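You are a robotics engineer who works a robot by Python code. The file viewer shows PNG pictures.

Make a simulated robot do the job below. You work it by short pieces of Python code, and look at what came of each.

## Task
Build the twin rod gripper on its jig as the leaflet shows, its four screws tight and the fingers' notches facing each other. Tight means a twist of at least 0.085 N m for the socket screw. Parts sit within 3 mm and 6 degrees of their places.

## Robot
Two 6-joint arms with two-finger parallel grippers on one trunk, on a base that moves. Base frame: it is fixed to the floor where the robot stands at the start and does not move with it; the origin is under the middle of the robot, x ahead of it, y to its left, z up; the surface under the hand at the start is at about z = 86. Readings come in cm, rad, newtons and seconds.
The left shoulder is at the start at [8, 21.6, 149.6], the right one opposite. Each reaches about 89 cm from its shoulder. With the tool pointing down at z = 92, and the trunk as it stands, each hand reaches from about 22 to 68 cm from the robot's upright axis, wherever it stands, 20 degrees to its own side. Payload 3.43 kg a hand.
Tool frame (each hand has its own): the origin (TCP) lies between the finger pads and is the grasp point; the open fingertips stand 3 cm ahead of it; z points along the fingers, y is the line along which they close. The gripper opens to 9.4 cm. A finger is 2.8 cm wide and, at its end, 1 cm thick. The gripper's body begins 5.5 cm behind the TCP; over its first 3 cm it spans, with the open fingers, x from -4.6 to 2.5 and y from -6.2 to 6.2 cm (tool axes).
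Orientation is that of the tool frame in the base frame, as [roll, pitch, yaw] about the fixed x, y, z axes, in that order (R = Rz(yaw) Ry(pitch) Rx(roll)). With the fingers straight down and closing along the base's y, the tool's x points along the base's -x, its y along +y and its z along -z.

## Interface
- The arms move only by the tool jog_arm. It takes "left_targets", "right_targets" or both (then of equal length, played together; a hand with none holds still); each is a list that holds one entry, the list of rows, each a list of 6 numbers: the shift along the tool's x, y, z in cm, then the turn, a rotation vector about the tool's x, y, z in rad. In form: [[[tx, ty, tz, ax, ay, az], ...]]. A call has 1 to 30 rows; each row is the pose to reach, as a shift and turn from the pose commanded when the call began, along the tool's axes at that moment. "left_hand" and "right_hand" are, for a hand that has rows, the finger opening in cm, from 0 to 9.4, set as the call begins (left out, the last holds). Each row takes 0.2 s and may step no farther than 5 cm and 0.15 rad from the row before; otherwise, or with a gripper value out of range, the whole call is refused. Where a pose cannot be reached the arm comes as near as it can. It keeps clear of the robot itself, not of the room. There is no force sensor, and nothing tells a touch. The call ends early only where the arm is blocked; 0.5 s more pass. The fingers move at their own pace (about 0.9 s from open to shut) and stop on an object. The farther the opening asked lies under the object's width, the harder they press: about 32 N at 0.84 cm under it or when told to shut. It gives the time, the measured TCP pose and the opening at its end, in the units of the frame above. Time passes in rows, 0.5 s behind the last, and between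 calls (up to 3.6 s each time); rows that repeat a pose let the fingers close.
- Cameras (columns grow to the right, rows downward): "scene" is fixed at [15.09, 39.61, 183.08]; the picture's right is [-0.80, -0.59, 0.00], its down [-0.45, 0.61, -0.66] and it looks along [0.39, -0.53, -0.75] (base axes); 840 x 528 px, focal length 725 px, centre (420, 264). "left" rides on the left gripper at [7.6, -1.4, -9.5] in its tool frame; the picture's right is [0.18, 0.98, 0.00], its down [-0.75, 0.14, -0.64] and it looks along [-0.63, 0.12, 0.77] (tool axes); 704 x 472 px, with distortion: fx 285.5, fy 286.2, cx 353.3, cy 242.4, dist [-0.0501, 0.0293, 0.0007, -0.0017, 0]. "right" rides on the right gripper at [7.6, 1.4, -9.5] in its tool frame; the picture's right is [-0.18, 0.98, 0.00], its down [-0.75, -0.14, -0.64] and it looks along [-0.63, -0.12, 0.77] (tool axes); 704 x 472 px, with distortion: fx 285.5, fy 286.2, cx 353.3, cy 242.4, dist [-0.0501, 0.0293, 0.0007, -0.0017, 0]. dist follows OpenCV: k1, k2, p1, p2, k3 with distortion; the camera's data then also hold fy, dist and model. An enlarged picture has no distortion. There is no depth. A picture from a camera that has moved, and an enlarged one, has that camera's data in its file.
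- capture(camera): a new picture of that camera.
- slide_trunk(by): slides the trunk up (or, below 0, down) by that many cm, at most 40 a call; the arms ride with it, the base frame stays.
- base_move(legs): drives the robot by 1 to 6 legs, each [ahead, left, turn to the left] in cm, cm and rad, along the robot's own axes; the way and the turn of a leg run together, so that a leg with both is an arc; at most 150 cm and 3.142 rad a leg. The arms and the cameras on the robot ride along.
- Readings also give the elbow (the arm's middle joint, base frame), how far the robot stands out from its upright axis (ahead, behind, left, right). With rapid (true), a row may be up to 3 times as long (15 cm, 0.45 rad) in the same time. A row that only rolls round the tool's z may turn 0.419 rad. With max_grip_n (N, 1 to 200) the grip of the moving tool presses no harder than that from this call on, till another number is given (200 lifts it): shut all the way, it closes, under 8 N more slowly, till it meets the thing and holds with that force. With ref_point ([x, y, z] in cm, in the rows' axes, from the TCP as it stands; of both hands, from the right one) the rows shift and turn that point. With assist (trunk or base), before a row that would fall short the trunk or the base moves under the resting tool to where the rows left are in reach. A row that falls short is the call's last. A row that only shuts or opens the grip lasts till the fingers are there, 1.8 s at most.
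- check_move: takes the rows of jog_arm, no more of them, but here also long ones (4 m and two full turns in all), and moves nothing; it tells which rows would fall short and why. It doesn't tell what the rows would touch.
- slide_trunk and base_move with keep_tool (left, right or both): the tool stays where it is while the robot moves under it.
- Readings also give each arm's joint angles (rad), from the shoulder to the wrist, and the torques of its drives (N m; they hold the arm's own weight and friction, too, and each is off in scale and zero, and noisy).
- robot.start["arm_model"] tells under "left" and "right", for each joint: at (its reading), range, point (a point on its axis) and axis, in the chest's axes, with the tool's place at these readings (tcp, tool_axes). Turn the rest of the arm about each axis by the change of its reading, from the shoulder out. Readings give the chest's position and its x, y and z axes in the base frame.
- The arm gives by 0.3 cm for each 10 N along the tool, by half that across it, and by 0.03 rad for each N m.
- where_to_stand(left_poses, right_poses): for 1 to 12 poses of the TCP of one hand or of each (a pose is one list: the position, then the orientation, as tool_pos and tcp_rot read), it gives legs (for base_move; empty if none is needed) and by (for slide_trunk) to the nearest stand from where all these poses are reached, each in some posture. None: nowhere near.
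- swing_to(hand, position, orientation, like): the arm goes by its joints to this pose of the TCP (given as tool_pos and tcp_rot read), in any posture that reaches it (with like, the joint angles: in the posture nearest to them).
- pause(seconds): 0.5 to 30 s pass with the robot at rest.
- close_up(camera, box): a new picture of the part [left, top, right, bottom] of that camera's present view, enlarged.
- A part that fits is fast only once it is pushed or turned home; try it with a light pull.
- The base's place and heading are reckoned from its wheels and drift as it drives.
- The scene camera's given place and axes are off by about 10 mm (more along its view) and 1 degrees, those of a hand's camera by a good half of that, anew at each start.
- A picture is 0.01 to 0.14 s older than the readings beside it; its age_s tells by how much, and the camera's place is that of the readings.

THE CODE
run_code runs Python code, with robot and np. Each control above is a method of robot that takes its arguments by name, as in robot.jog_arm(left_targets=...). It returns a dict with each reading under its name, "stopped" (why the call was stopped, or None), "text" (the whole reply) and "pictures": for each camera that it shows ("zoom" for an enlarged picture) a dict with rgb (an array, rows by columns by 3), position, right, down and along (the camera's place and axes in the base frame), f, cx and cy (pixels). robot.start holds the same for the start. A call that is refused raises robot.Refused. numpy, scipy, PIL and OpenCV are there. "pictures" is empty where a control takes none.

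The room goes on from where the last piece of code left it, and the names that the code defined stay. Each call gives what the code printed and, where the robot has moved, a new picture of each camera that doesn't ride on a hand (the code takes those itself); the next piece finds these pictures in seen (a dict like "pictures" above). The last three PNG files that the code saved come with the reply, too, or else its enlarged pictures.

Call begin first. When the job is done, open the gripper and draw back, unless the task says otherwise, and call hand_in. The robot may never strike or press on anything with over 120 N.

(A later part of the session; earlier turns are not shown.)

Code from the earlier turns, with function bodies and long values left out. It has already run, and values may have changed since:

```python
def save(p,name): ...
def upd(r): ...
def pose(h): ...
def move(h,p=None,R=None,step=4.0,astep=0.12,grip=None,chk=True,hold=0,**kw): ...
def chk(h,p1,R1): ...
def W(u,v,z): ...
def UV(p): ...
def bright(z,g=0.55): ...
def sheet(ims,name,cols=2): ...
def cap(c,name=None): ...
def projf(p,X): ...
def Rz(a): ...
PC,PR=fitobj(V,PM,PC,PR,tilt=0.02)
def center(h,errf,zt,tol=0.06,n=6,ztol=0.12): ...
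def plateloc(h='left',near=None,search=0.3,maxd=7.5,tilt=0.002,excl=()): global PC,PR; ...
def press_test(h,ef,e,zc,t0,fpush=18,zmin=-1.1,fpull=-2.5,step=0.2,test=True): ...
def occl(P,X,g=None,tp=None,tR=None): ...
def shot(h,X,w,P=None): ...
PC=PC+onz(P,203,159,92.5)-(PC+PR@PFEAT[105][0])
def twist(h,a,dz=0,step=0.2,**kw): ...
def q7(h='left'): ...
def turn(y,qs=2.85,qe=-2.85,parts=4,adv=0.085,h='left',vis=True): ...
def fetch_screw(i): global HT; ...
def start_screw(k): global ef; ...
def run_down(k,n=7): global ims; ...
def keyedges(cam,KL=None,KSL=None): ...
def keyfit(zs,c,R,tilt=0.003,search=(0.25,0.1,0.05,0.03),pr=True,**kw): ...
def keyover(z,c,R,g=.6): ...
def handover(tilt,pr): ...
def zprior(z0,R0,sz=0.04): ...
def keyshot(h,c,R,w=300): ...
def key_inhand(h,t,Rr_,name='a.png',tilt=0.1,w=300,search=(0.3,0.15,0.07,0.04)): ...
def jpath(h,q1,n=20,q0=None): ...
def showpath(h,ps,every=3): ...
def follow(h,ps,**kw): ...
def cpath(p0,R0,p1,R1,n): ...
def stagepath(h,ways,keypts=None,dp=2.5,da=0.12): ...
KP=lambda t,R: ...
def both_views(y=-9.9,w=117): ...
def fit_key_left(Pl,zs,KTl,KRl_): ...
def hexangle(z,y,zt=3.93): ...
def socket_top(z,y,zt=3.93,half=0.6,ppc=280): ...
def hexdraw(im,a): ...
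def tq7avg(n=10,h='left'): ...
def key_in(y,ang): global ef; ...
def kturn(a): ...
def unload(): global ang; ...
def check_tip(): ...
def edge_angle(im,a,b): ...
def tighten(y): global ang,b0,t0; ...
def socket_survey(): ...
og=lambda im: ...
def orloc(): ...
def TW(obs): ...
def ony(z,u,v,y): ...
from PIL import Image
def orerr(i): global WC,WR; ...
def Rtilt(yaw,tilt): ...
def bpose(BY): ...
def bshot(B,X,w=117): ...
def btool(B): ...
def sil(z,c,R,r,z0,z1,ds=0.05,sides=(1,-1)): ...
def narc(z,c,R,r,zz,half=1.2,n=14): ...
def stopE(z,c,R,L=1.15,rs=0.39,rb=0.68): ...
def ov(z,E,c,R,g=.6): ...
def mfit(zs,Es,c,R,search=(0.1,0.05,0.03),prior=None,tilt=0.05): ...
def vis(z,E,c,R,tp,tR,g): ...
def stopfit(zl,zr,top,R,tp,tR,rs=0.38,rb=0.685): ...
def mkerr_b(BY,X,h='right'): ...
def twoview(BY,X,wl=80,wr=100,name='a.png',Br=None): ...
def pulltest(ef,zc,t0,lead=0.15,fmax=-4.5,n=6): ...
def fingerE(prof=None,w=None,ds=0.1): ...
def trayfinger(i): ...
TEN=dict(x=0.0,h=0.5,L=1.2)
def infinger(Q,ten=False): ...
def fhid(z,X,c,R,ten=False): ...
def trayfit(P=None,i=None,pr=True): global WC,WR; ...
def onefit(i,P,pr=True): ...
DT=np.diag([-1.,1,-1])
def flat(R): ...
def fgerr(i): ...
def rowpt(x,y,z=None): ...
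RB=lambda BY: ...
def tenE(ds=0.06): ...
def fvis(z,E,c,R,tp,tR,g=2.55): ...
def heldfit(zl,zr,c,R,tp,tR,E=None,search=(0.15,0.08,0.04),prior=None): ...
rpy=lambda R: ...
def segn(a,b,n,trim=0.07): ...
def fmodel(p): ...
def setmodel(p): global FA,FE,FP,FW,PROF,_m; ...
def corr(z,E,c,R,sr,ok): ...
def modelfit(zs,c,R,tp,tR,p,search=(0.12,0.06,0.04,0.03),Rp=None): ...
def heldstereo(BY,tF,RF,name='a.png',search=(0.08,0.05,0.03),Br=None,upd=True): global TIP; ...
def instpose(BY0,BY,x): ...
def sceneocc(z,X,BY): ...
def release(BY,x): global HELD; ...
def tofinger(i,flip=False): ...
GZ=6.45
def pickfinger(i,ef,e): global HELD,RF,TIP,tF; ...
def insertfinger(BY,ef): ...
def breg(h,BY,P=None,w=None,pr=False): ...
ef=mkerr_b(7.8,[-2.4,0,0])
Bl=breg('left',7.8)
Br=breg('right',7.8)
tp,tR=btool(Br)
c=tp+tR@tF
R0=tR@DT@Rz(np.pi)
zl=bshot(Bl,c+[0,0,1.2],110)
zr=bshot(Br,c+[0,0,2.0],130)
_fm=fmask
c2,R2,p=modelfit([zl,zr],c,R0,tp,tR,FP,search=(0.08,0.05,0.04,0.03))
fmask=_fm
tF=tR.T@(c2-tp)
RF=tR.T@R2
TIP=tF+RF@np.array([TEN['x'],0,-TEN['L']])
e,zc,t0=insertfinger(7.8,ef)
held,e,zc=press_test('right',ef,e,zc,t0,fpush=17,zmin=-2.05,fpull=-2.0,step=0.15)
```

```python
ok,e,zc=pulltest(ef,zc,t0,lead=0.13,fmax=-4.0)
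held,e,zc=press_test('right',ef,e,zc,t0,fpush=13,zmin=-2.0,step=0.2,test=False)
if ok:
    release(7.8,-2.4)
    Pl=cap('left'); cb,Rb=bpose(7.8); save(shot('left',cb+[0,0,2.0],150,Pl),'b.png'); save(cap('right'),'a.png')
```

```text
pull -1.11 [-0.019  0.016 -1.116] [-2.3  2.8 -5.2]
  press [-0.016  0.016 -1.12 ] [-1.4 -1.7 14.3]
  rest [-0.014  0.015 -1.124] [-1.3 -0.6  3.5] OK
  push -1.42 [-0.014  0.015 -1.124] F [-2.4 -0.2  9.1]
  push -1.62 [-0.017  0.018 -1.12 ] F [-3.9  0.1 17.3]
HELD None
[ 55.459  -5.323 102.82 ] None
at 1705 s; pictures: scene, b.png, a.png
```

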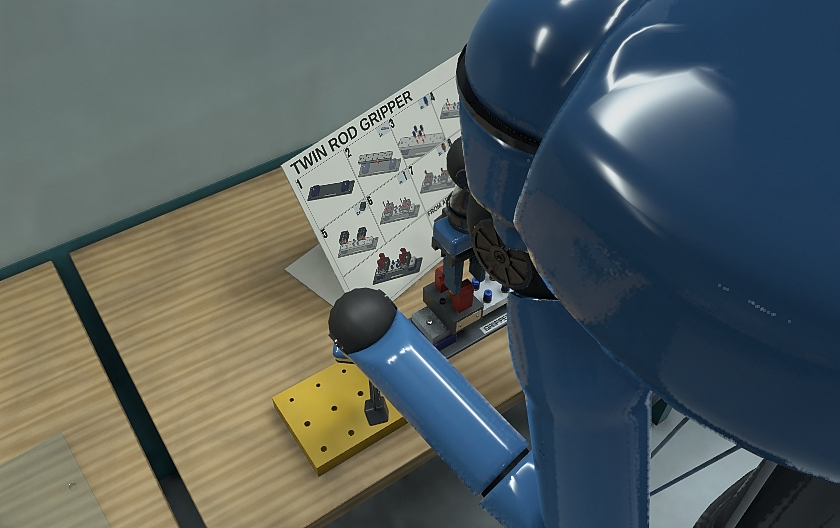

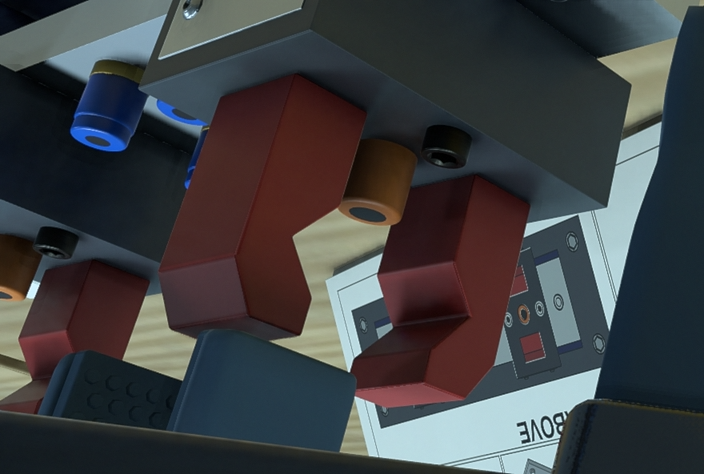

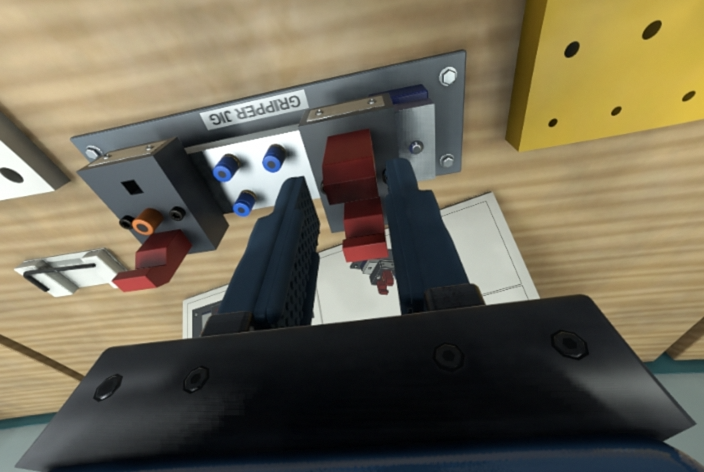

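```python
for wpt in (rowpt(-5.5,7.8,102.9),rowpt(-5.5,-7.8,102.3),rowpt(-5.0,-20,101.5)):
    r=move('right',wpt,RB(7.8),step=3); assert not r['stopped']
c,R=trayfinger(3); move('right',c+[0,0,12.5],flat(R)@DT,grip=3.8)
r=twist('right',np.pi); print(q7('right'),r['stopped'],UV(pose('right')[0]))
def tofinger(i,flip=False,g=3.3):
    c,R=trayfinger(i); RG=flat(R)@DT if not flip else flat(R)@Rz(np.pi)@DT
    move('right',c+[0,0,GZ+4.0],RG,grip=g,hold=2)
    ef=fgerr(i); e=center('right',ef,2.0,tol=0.1); print('yaw',ef.yaw); sheet([trayfit.im,onefit.im],'a.png'); return ef,e
ef,e=tofinger(3,flip=True,g=None)
```

```text
2.531 None [ 53.57  -49.635 100.52 ]
  off [-0.134 -0.036  4.003]
  off [ 0.043 -0.13   1.954]
  off [0.035 0.013 1.94 ]
yaw -0.4162777951591131
at 1718 s; pictures: scene, a.png
```

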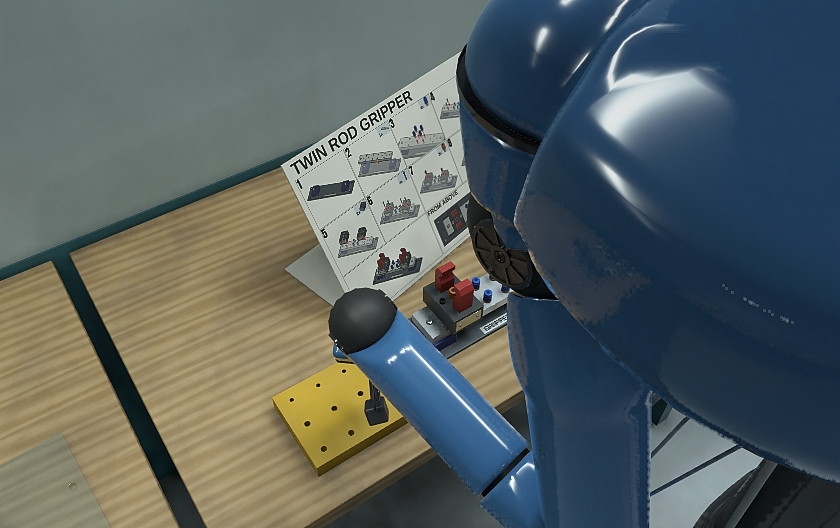

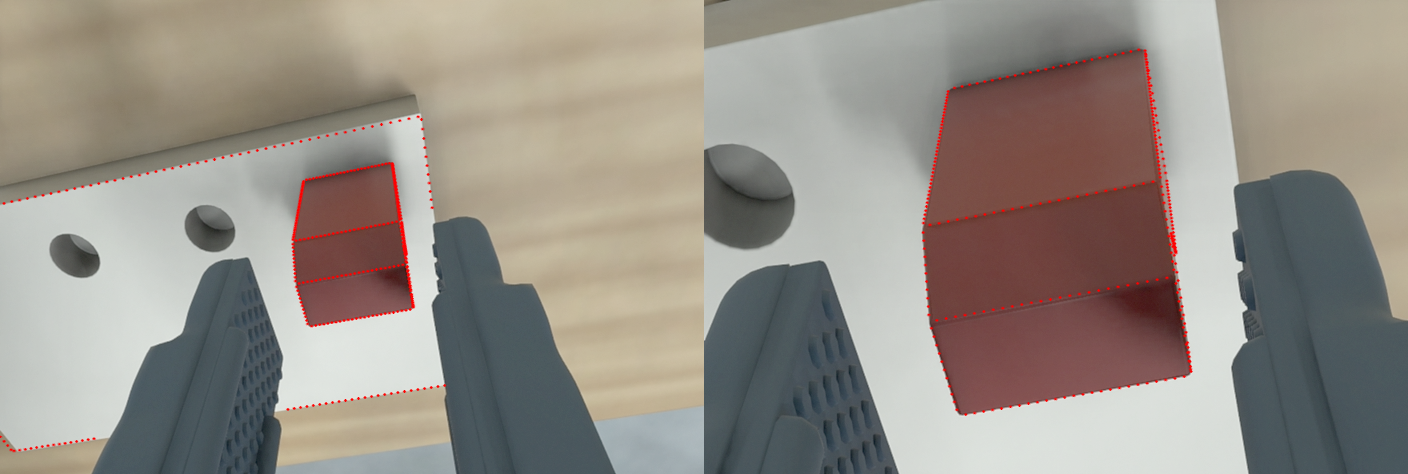

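```python
pickfinger(3,ef,e)
p,R=pose('right'); move('right',np.r_[p[:2],101.0],R)
r=twist('right',-np.pi,step=0.15); print(q7('right'),r['stopped'],UV(pose('right')[0]),r['chest position'])
ZT=103.0
for wpt in [rowpt(-2.7,-21,102.4),rowpt(-2.7,-17),rowpt(-2.6,-7.8)]:
    c=chk('right',wpt,RB(-7.8))
    if 'every row' not in c['text']: break
    r=move('right',wpt,RB(-7.8),step=3); print(UV(pose('right')[0]),r['stopped'],r['right_joint angles'][5])
else:
    c=chk('left',W(49,1.5,102),Rtilt(-47,28))
    if 'every row' in c['text']: move('left',W(49,1.5,102),Rtilt(-47,28),hold=2)
    tF,RF,R=heldstereo(-7.8,tF,RF,search=(0.15,0.08,0.05,0.03),name='a.png'); HELD=(tF,RF)
```

```text
[-0.059 -0.021 -0.079] -0.3417010437152865 [ 0.1 -0.3  2. ]
[ 0.045 -0.03   6.371]
2.47 [-0.   0.3 -2.2]
[-0.1  0.3 -1.6]
[-0.1  0.3 -2.3]
[-0.3  0.2 -1.9]
-0.614 None [ 53.553 -49.777 100.81 ] [13.73, -10.7, 150.66]
every row is in reach
[ 54.651 -34.322 102.6  ] None -1.972
every row is in reach
[ 54.59  -30.315 102.84 ] None -1.972
every row is in reach
[ 54.81  -20.864 103.32 ] None -1.993
every row is in reach
stereo tip [-2.674 -0.001  1.686] rpy [   0.09   -0.17 -179.34] inl 0.79 [193, 152] Bq 0.88 0.94 tool tip [0.026 0.01  7.505]
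at 1735 s; pictures: scene, b.png, a.png
```

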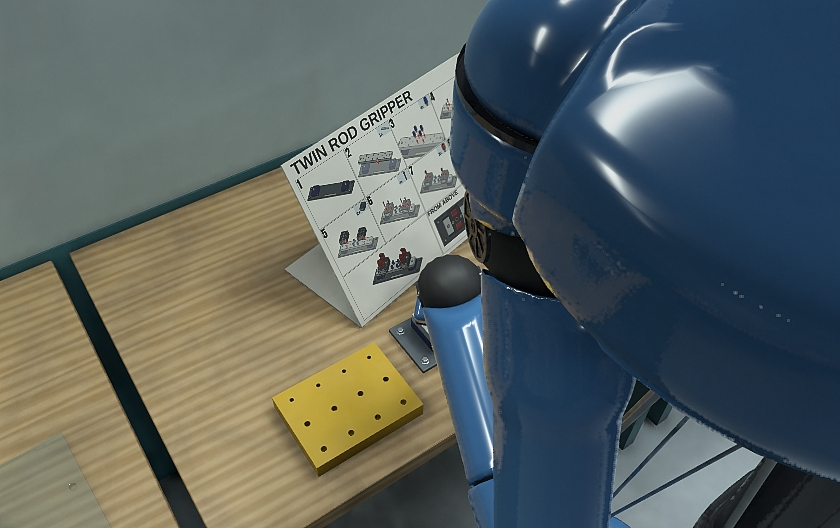

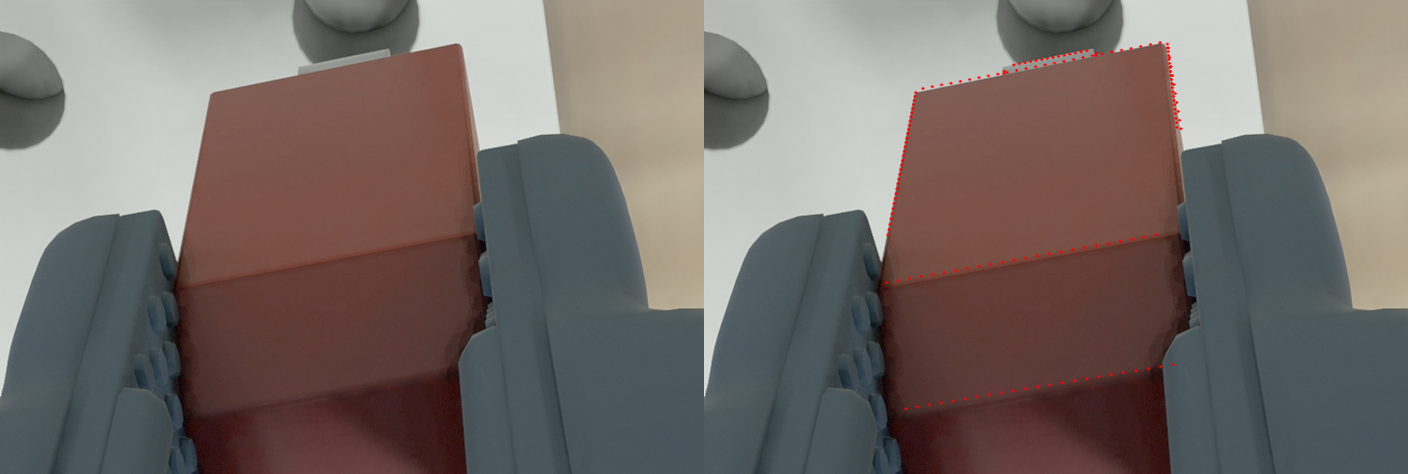

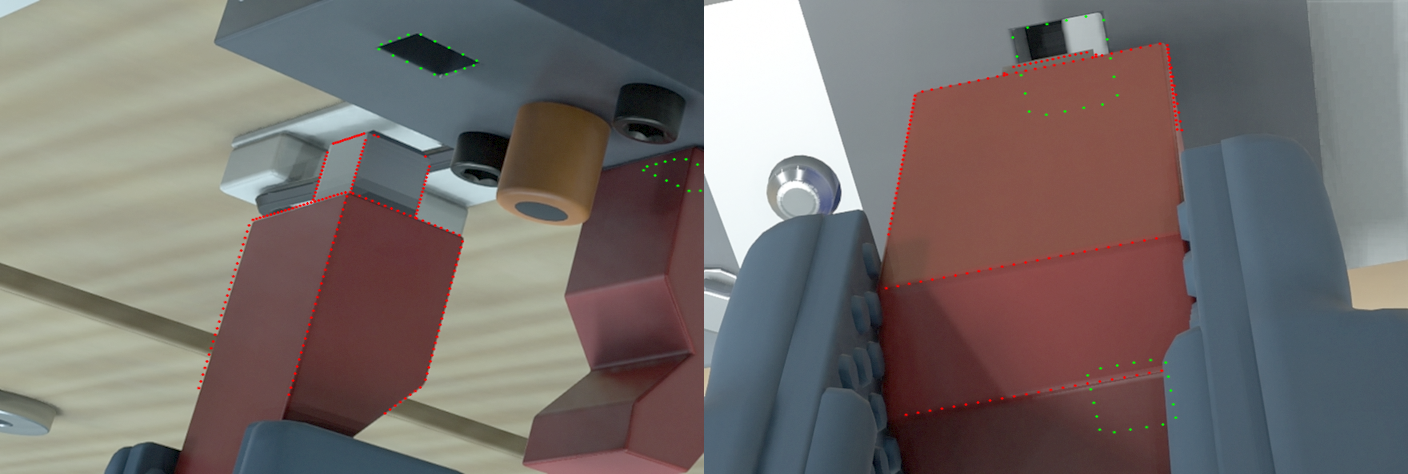

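```python
ef=mkerr_b(-7.8,[-2.4,0,0]); e=center('right',ef,0.45,tol=0.07,n=4)
tF,RF,R=heldstereo(-7.8,tF,RF,name='b.png'); HELD=(tF,RF)
assert np.linalg.norm(TIP-np.array([0.026,0.01,7.505]))<0.08
e,zc,t0=insertfinger(-7.8,ef)
```

```text
off [-0.274  0.009  1.694]
  off [-0.106 -0.162  0.436]
  off [0.031 0.03  0.394]
stereo tip [-2.357  0.026  0.379] rpy [   0.12   -0.13 -179.28] inl 0.78 [210, 139] Bq 0.82 0.88 tool tip [0.013 0.007 7.517]
  cmd 0.23 [-0.088 -0.087  0.253] lag 0.02 F [-0.5 -0.3  1. ]
  cmd 0.16 [0.017 0.034 0.174] lag 0.01 F [-1.2 -0.9  1.5]
  cmd 0.01 [0.046 0.045 0.03 ] lag 0.02 F [-0.6 -0.   0.8]
  cmd -0.14 [-0.01   0.043 -0.219] lag -0.08 F [-1.  -1.   1.7]
  cmd -0.29 [ 0.024  0.042 -0.354] lag -0.06 F [-0.6 -0.   1.3]
  cmd -0.44 [-0.012 -0.007 -0.542] lag -0.10 F [0.3 1.2 2.5]
  cmd -0.59 [-0.016 -0.008 -0.545] lag 0.05 F [0.8 0.9 2.5]
  cmd -0.74 [-0.015 -0.006 -0.733] lag 0.01 F [-0.8  0.   1.2]
  cmd -0.89 [ 0.005 -0.007 -0.928] lag -0.04 F [-0.1 -0.1  1.2]
  cmd -0.95 [-0.001 -0.01  -0.935] lag 0.02 F [-0.4  2.9  1.3]
stereo tip [-2.363 -0.008 -0.918] rpy [  -0.07    0.36 -178.83] inl 0.85 [153, 104] Bq 0.93 1.00 tool tip [-0.024  0.008  7.5  ]
at 1743 s; pictures: scene, b.png, a.png
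```

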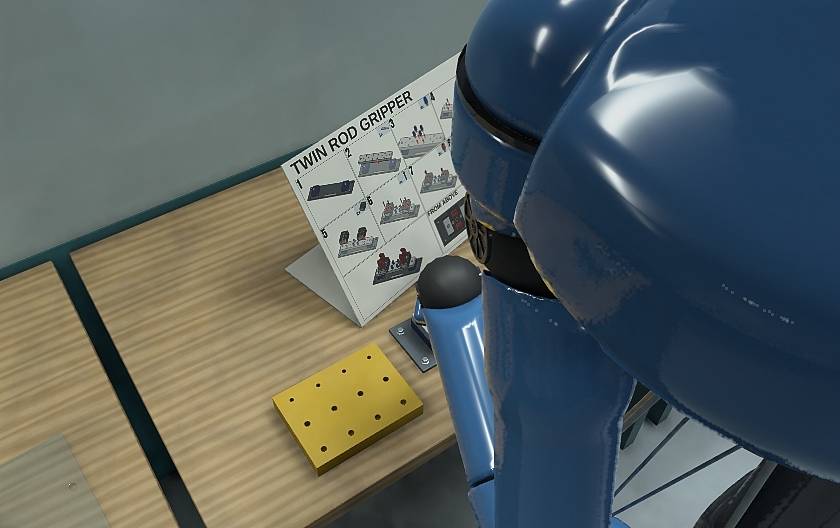

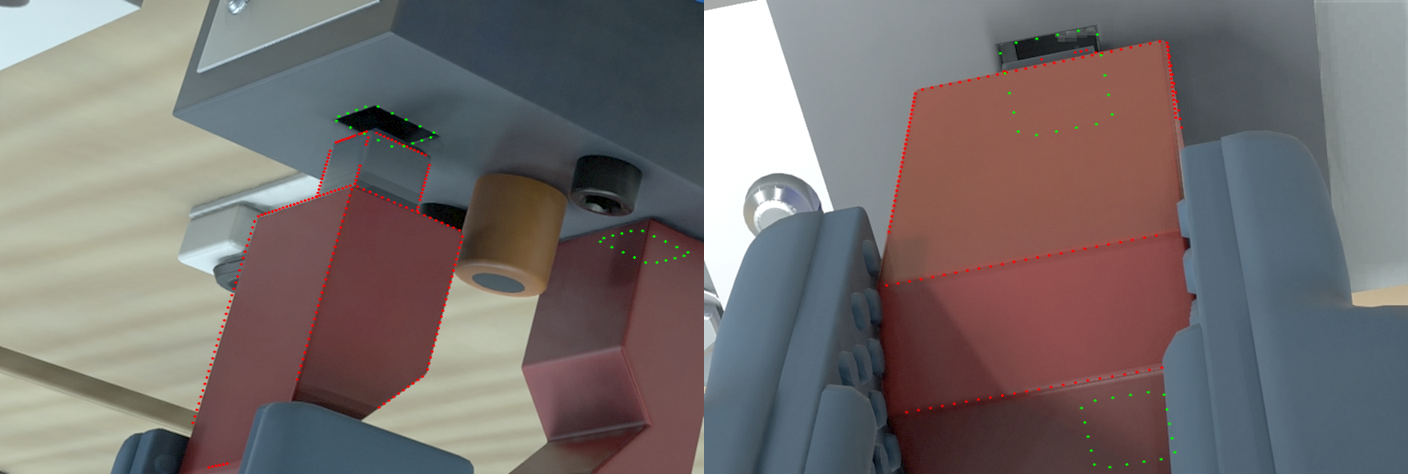

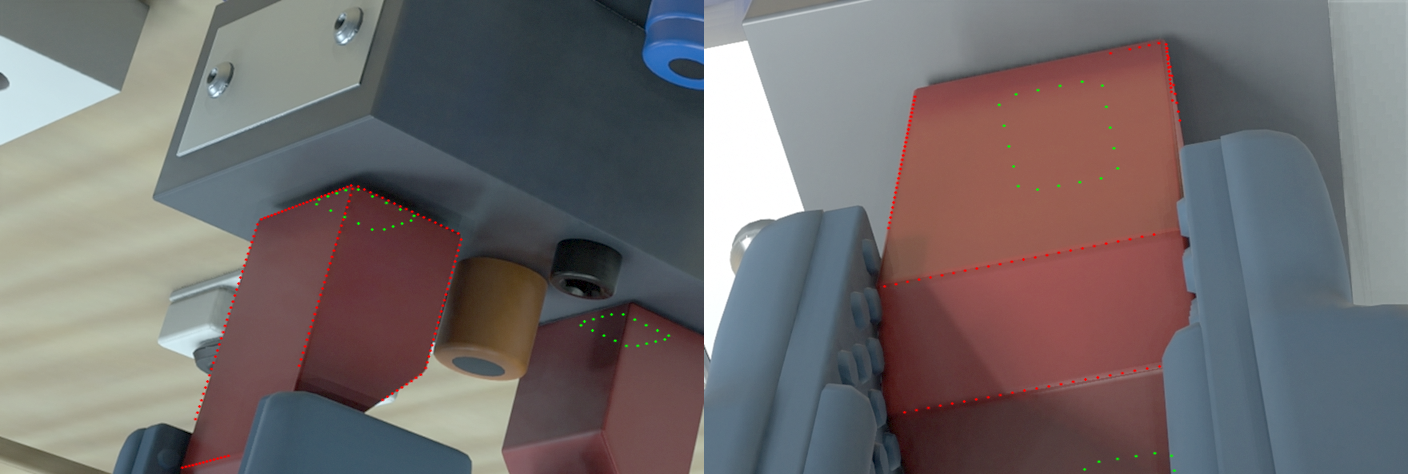

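```python
held,e,zc=press_test('right',ef,e,zc,t0,fpush=17,zmin=-2.05,fpull=-2.5,step=0.15)
held2,e,zc=press_test('right',ef,e,zc,t0,fpush=13,zmin=-2.0,step=0.2,test=False)
Bl,Br,zl,zr=twoview(-7.8,[-2.4,0,0.8],wl=70,wr=100)
```

```text
push -1.10 [-0.014 -0.011 -0.944] F [-0.2  3.4  2.8]
  push -1.25 [ 0.011  0.014 -1.13 ] F [0.2 2.4 4.9]
  push -1.40 [ 0.014  0.014 -1.134] F [ 0.1  1.5 10.5]
  push -1.55 [ 0.015  0.013 -1.134] F [-0.7  1.8 17.1]
  pull -1.07 [ 0.013  0.013 -1.131] F [1.2 2.8 1. ]
  pull -0.98 [ 0.008  0.013 -1.124] F [-0.5  0.4 -0.6]
  pull -0.89 [ 0.011  0.013 -1.129] F [-0.2  1.  -5.6]
  rest [ 0.016  0.013 -1.136] [-1.7  0.   2.4]
HELD True
  push -1.34 [ 0.012  0.012 -1.128] F [-1.   1.1  8.5]
  push -1.54 [ 0.015  0.012 -1.133] F [-0.2 -1.  15.4]
HELD None
at 1748 s; pictures: scene, a.png
```

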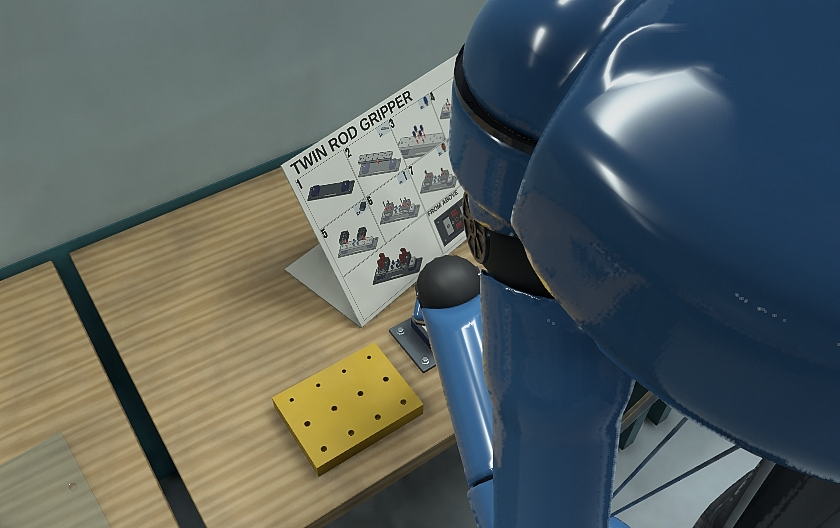

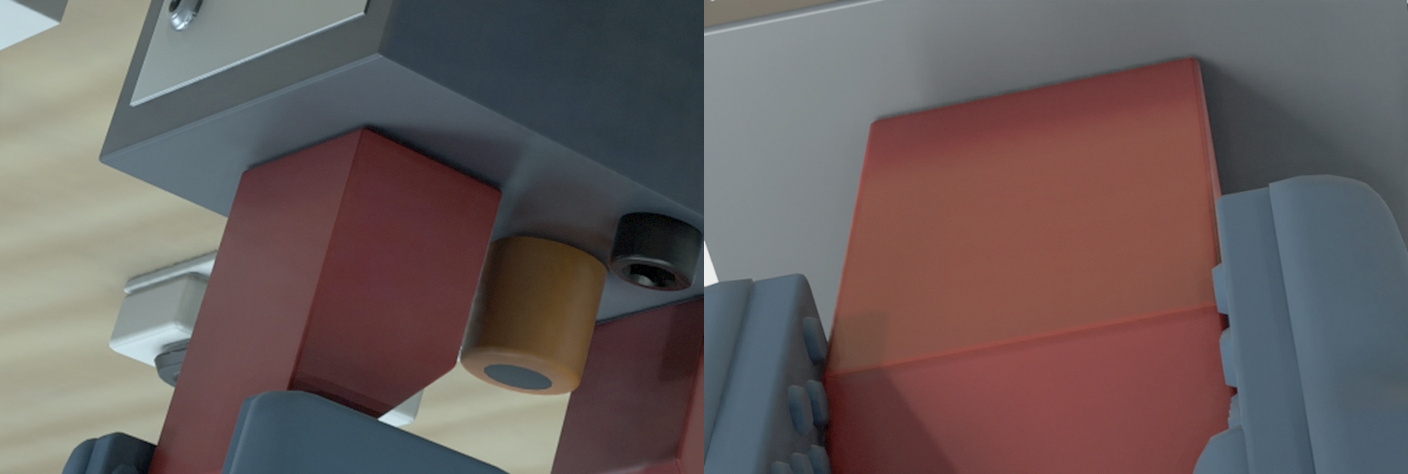

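```python
release(-7.8,-2.4)
move('right',rowpt(-7,-7.8,102.7),RB(-7.8),step=2)
move('left',W(50,14,102),Rtilt(-45,25))
Rv=Rtilt(0,20); pv=rowpt(-9,-1.4,103.5); c=chk('right',pv,Rv)
if 'every row' in c['text']: move('right',pv,Rv,grip=9.4,hold=4)
P=cap('right'); save(P,'a.png')
z=shot('right',PC+[0,0,2],330,P); Image.fromarray(np.ascontiguousarray(bright(z,.7)[::-1,::-1])).save('b.png')
Pl=cap('left'); z=shot('left',PC+[0,0,2.5],230,Pl); Image.fromarray(np.ascontiguousarray(bright(z,.7)[::-1,::-1])).save('c.png')
```

```text
[ 54.98  -20.966 102.76 ] None
every row is in reach
at 1755 s; pictures: scene, a.png, b.png, c.png
```

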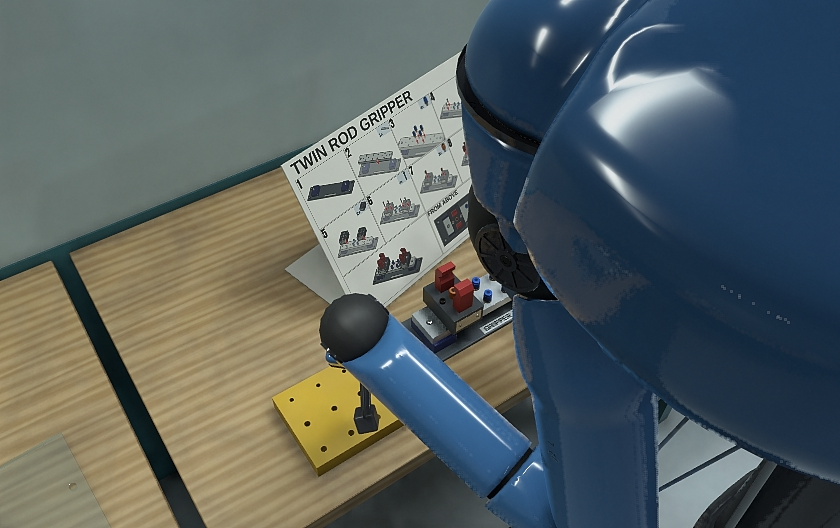

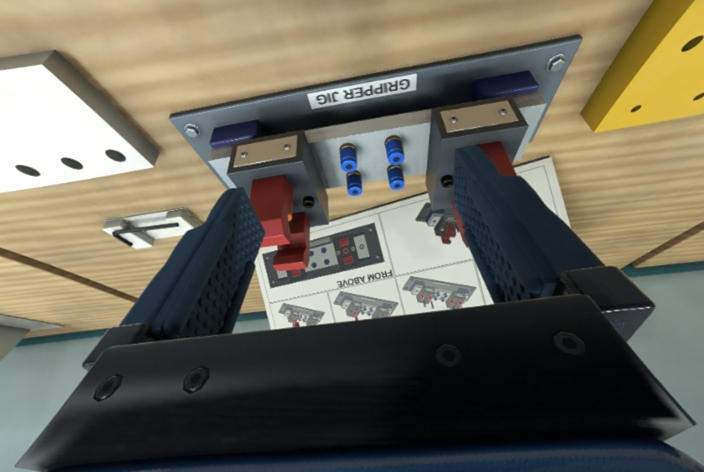

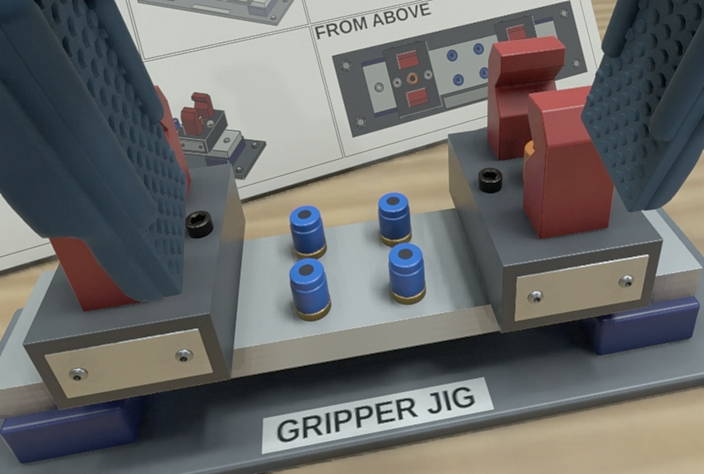

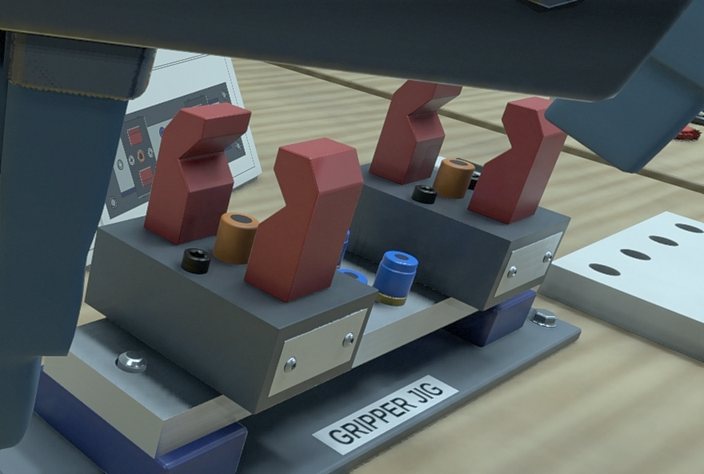

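```python
V=plateloc('right',near=np.zeros(3),maxd=20); P=V['P']
fl=lambda z,g=.6:np.ascontiguousarray(bright(z,g)[::-1,::-1])
ims=[fl(shot('right',PC+PR@np.array([-2.5,y,-1.3]),110,P)) for y in (11.3,-11.3)]
ims+=[fl(shot('right',PC+PR@np.array([0,0,0.8]),110,P)), fl(shot('left',PC+PR@np.array([-1,12.5,-1.0]),110))]
sheet(ims,'a.png')
r=robot.close_up(camera='scene',box=[360,225,440,295]); save(r['pictures']['zoom'],'b.png')
r=robot.close_up(camera='scene',box=[400,250,525,365]); save(r['pictures']['zoom'],'c.png')
```

```text
seen [(106, 1.0), (108, 0.99), (105, 1.0), (107, 1.0)]
  obj [ 57.723 -13.194  90.653] yaw -1.53 n 4 max 0.002
at 1755 s; pictures: a.png, b.png, c.png
```

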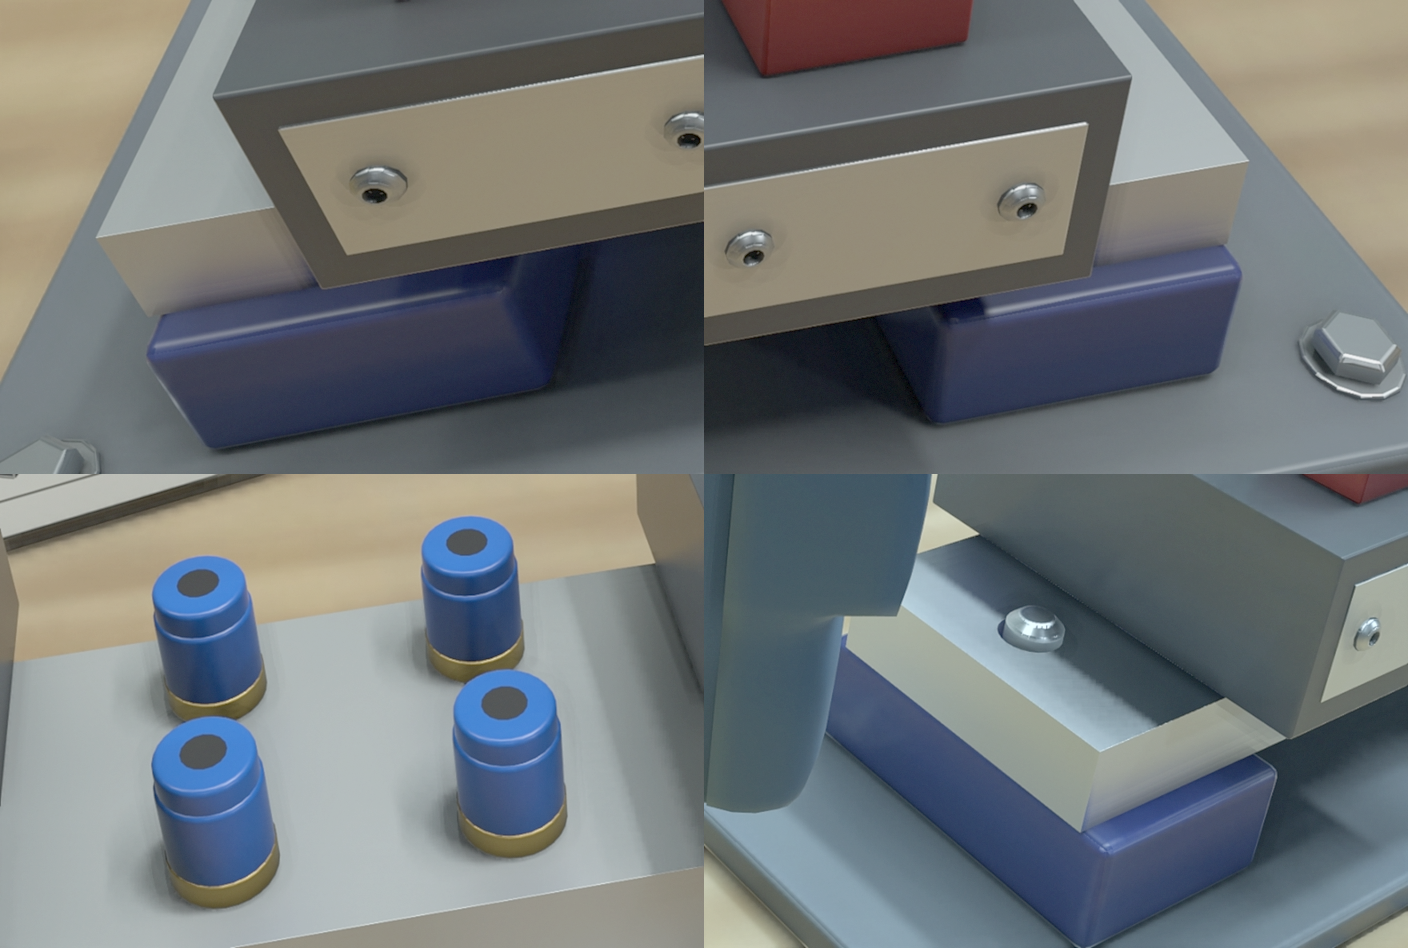

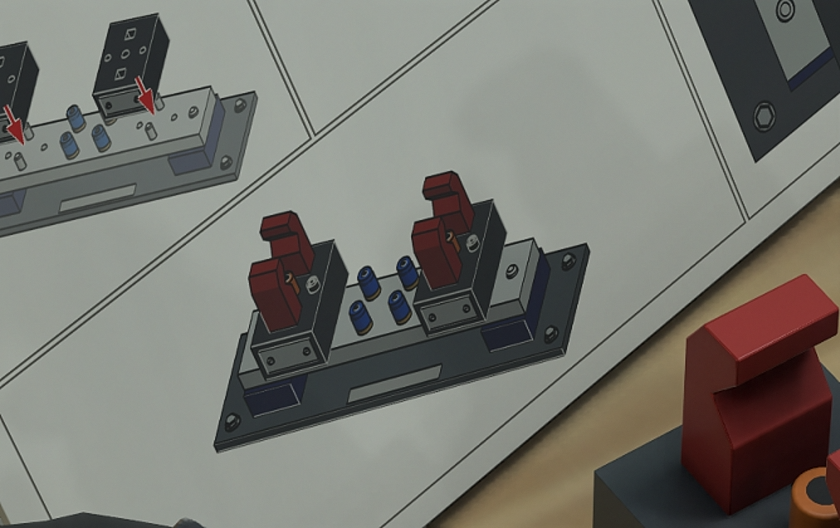

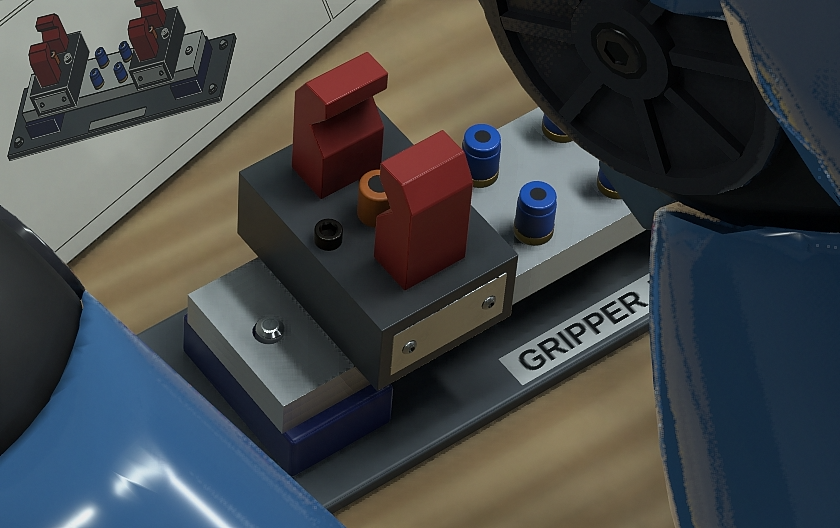

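```python
for h,p,R in (('right',W(42,-18,108),Rtilt(0,25)),('right',W(41,-28,111),Rtilt(5,30)),('left',W(43,19,109),Rtilt(-30,30))):
    c=chk(h,p,R)
    if 'every row' in c['text']: r=move(h,p,R,grip=9.4,hold=3); print(h,UV(pose(h)[0]),r['stopped'],r[h+'_grip_width'])
r=robot.pause(seconds=2); upd(r)
fl=lambda z,g=.75:np.ascontiguousarray(bright(z,g)[::-1,::-1])
P=cap('right'); Pl=cap('left'); sheet([fl(P),fl(Pl)],'a.png')
Image.fromarray(fl(shot('right',PC+[0,0,2.5],260,P))).save('b.png')
```

```text
every row is in reach
right [ 41.932 -18.056 107.91 ] None 9.4
right hand would fall short: row 1, 2, 3 (row 1: joint 3 at its end (1 is at the shoulder); short by 2.4 cm and 0.035 rad; no clear posture reaches the last pose from here; it does with the base -10.0 cm ahead and 0.0 to the left; it does with the tool turned by [-0.436, 0.105, -0.262] rad about the base axes; with assist the robot looks for a place from which the rows are in reach)
left hand would fall short: row 1, 2, 3 (row 1: the arm would meet the robot's body; short by 1.2 cm and 0.035 rad; no clear posture reaches the last pose from here; it does with the base -7.1 cm ahead and 7.1 to the left; it does with the tool turned by [0.297, -0.332, 0.262] rad about the base axes; with assist the robot looks for a place from which the rows are in reach)
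at 1758 s; pictures: scene, a.png, b.png
```

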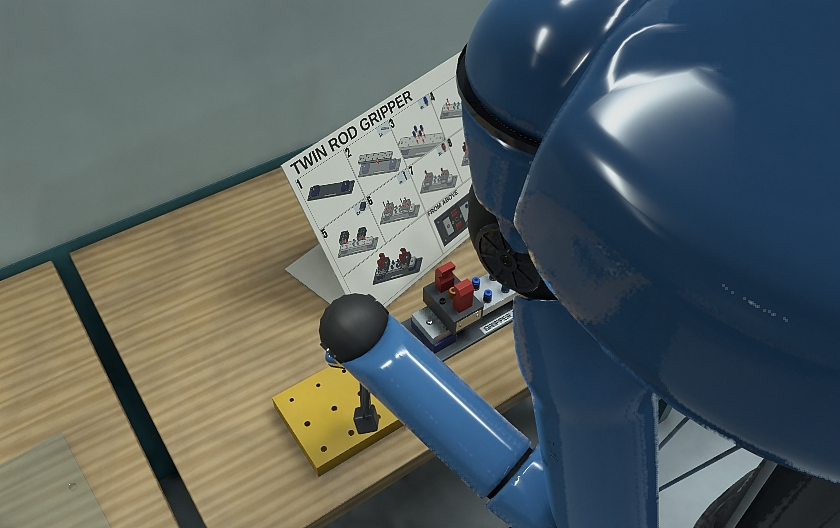

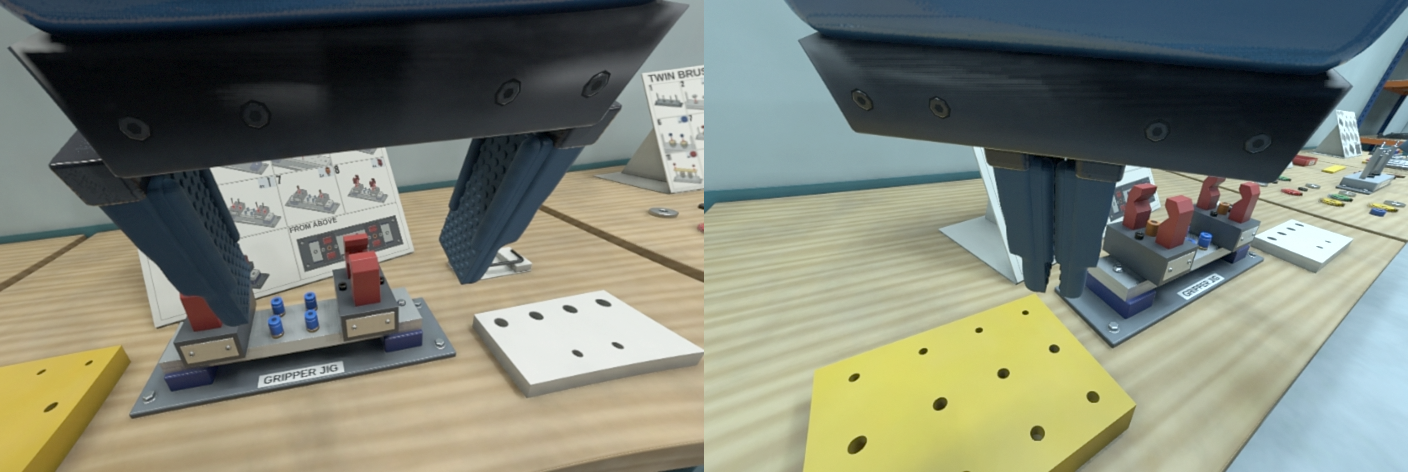

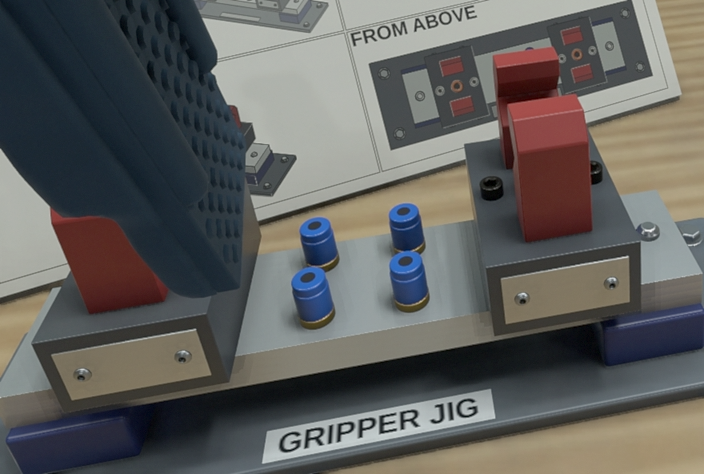

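```python
for p,R in ((W(52,20,108),Rtilt(-15,25)),(W(53,18,106),Rtilt(-20,25))):
    c=chk('left',p,R)
    if 'every row' in c['text']: r=move('left',p,R,grip=9.4,hold=4); break
r=robot.pause(seconds=2); upd(r)
print(UV(pose('left')[0]),r['left_grip_width'],UV(pose('right')[0]),r['right_grip_width'])
V=plateloc('right',near=np.zeros(3),maxd=20)
r=robot.close_up(camera='scene',box=[380,220,560,380]); save(r['pictures']['zoom'],'a.png')
```

```text
every row is in reach
[ 51.883  20.149 107.83 ] 9.38 [ 41.913 -18.094 107.9  ] 9.4
  seen [(106, 0.9), (108, 0.94), (105, 0.99), (107, 0.93)]
  obj [ 57.663 -13.177  90.634] yaw -1.46 n 4 max 0.001
at 1762 s; pictures: scene, a.png
```

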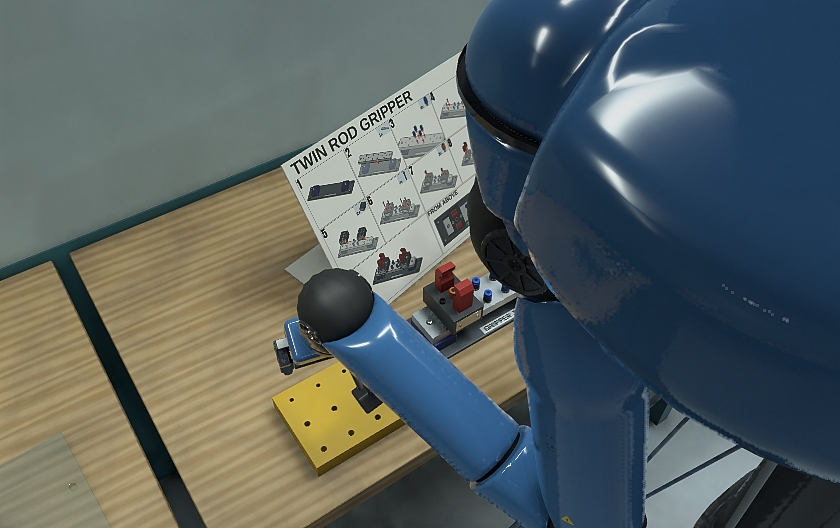

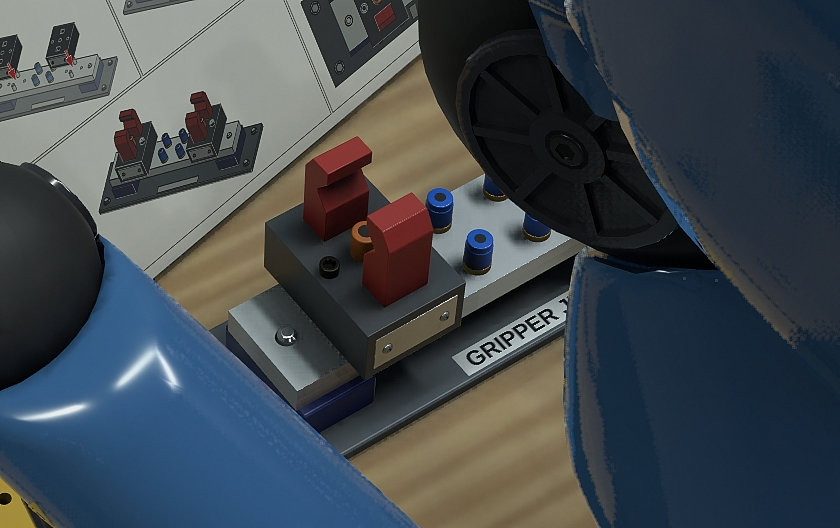

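Request:
hand_in()

```text
Handed in.
```

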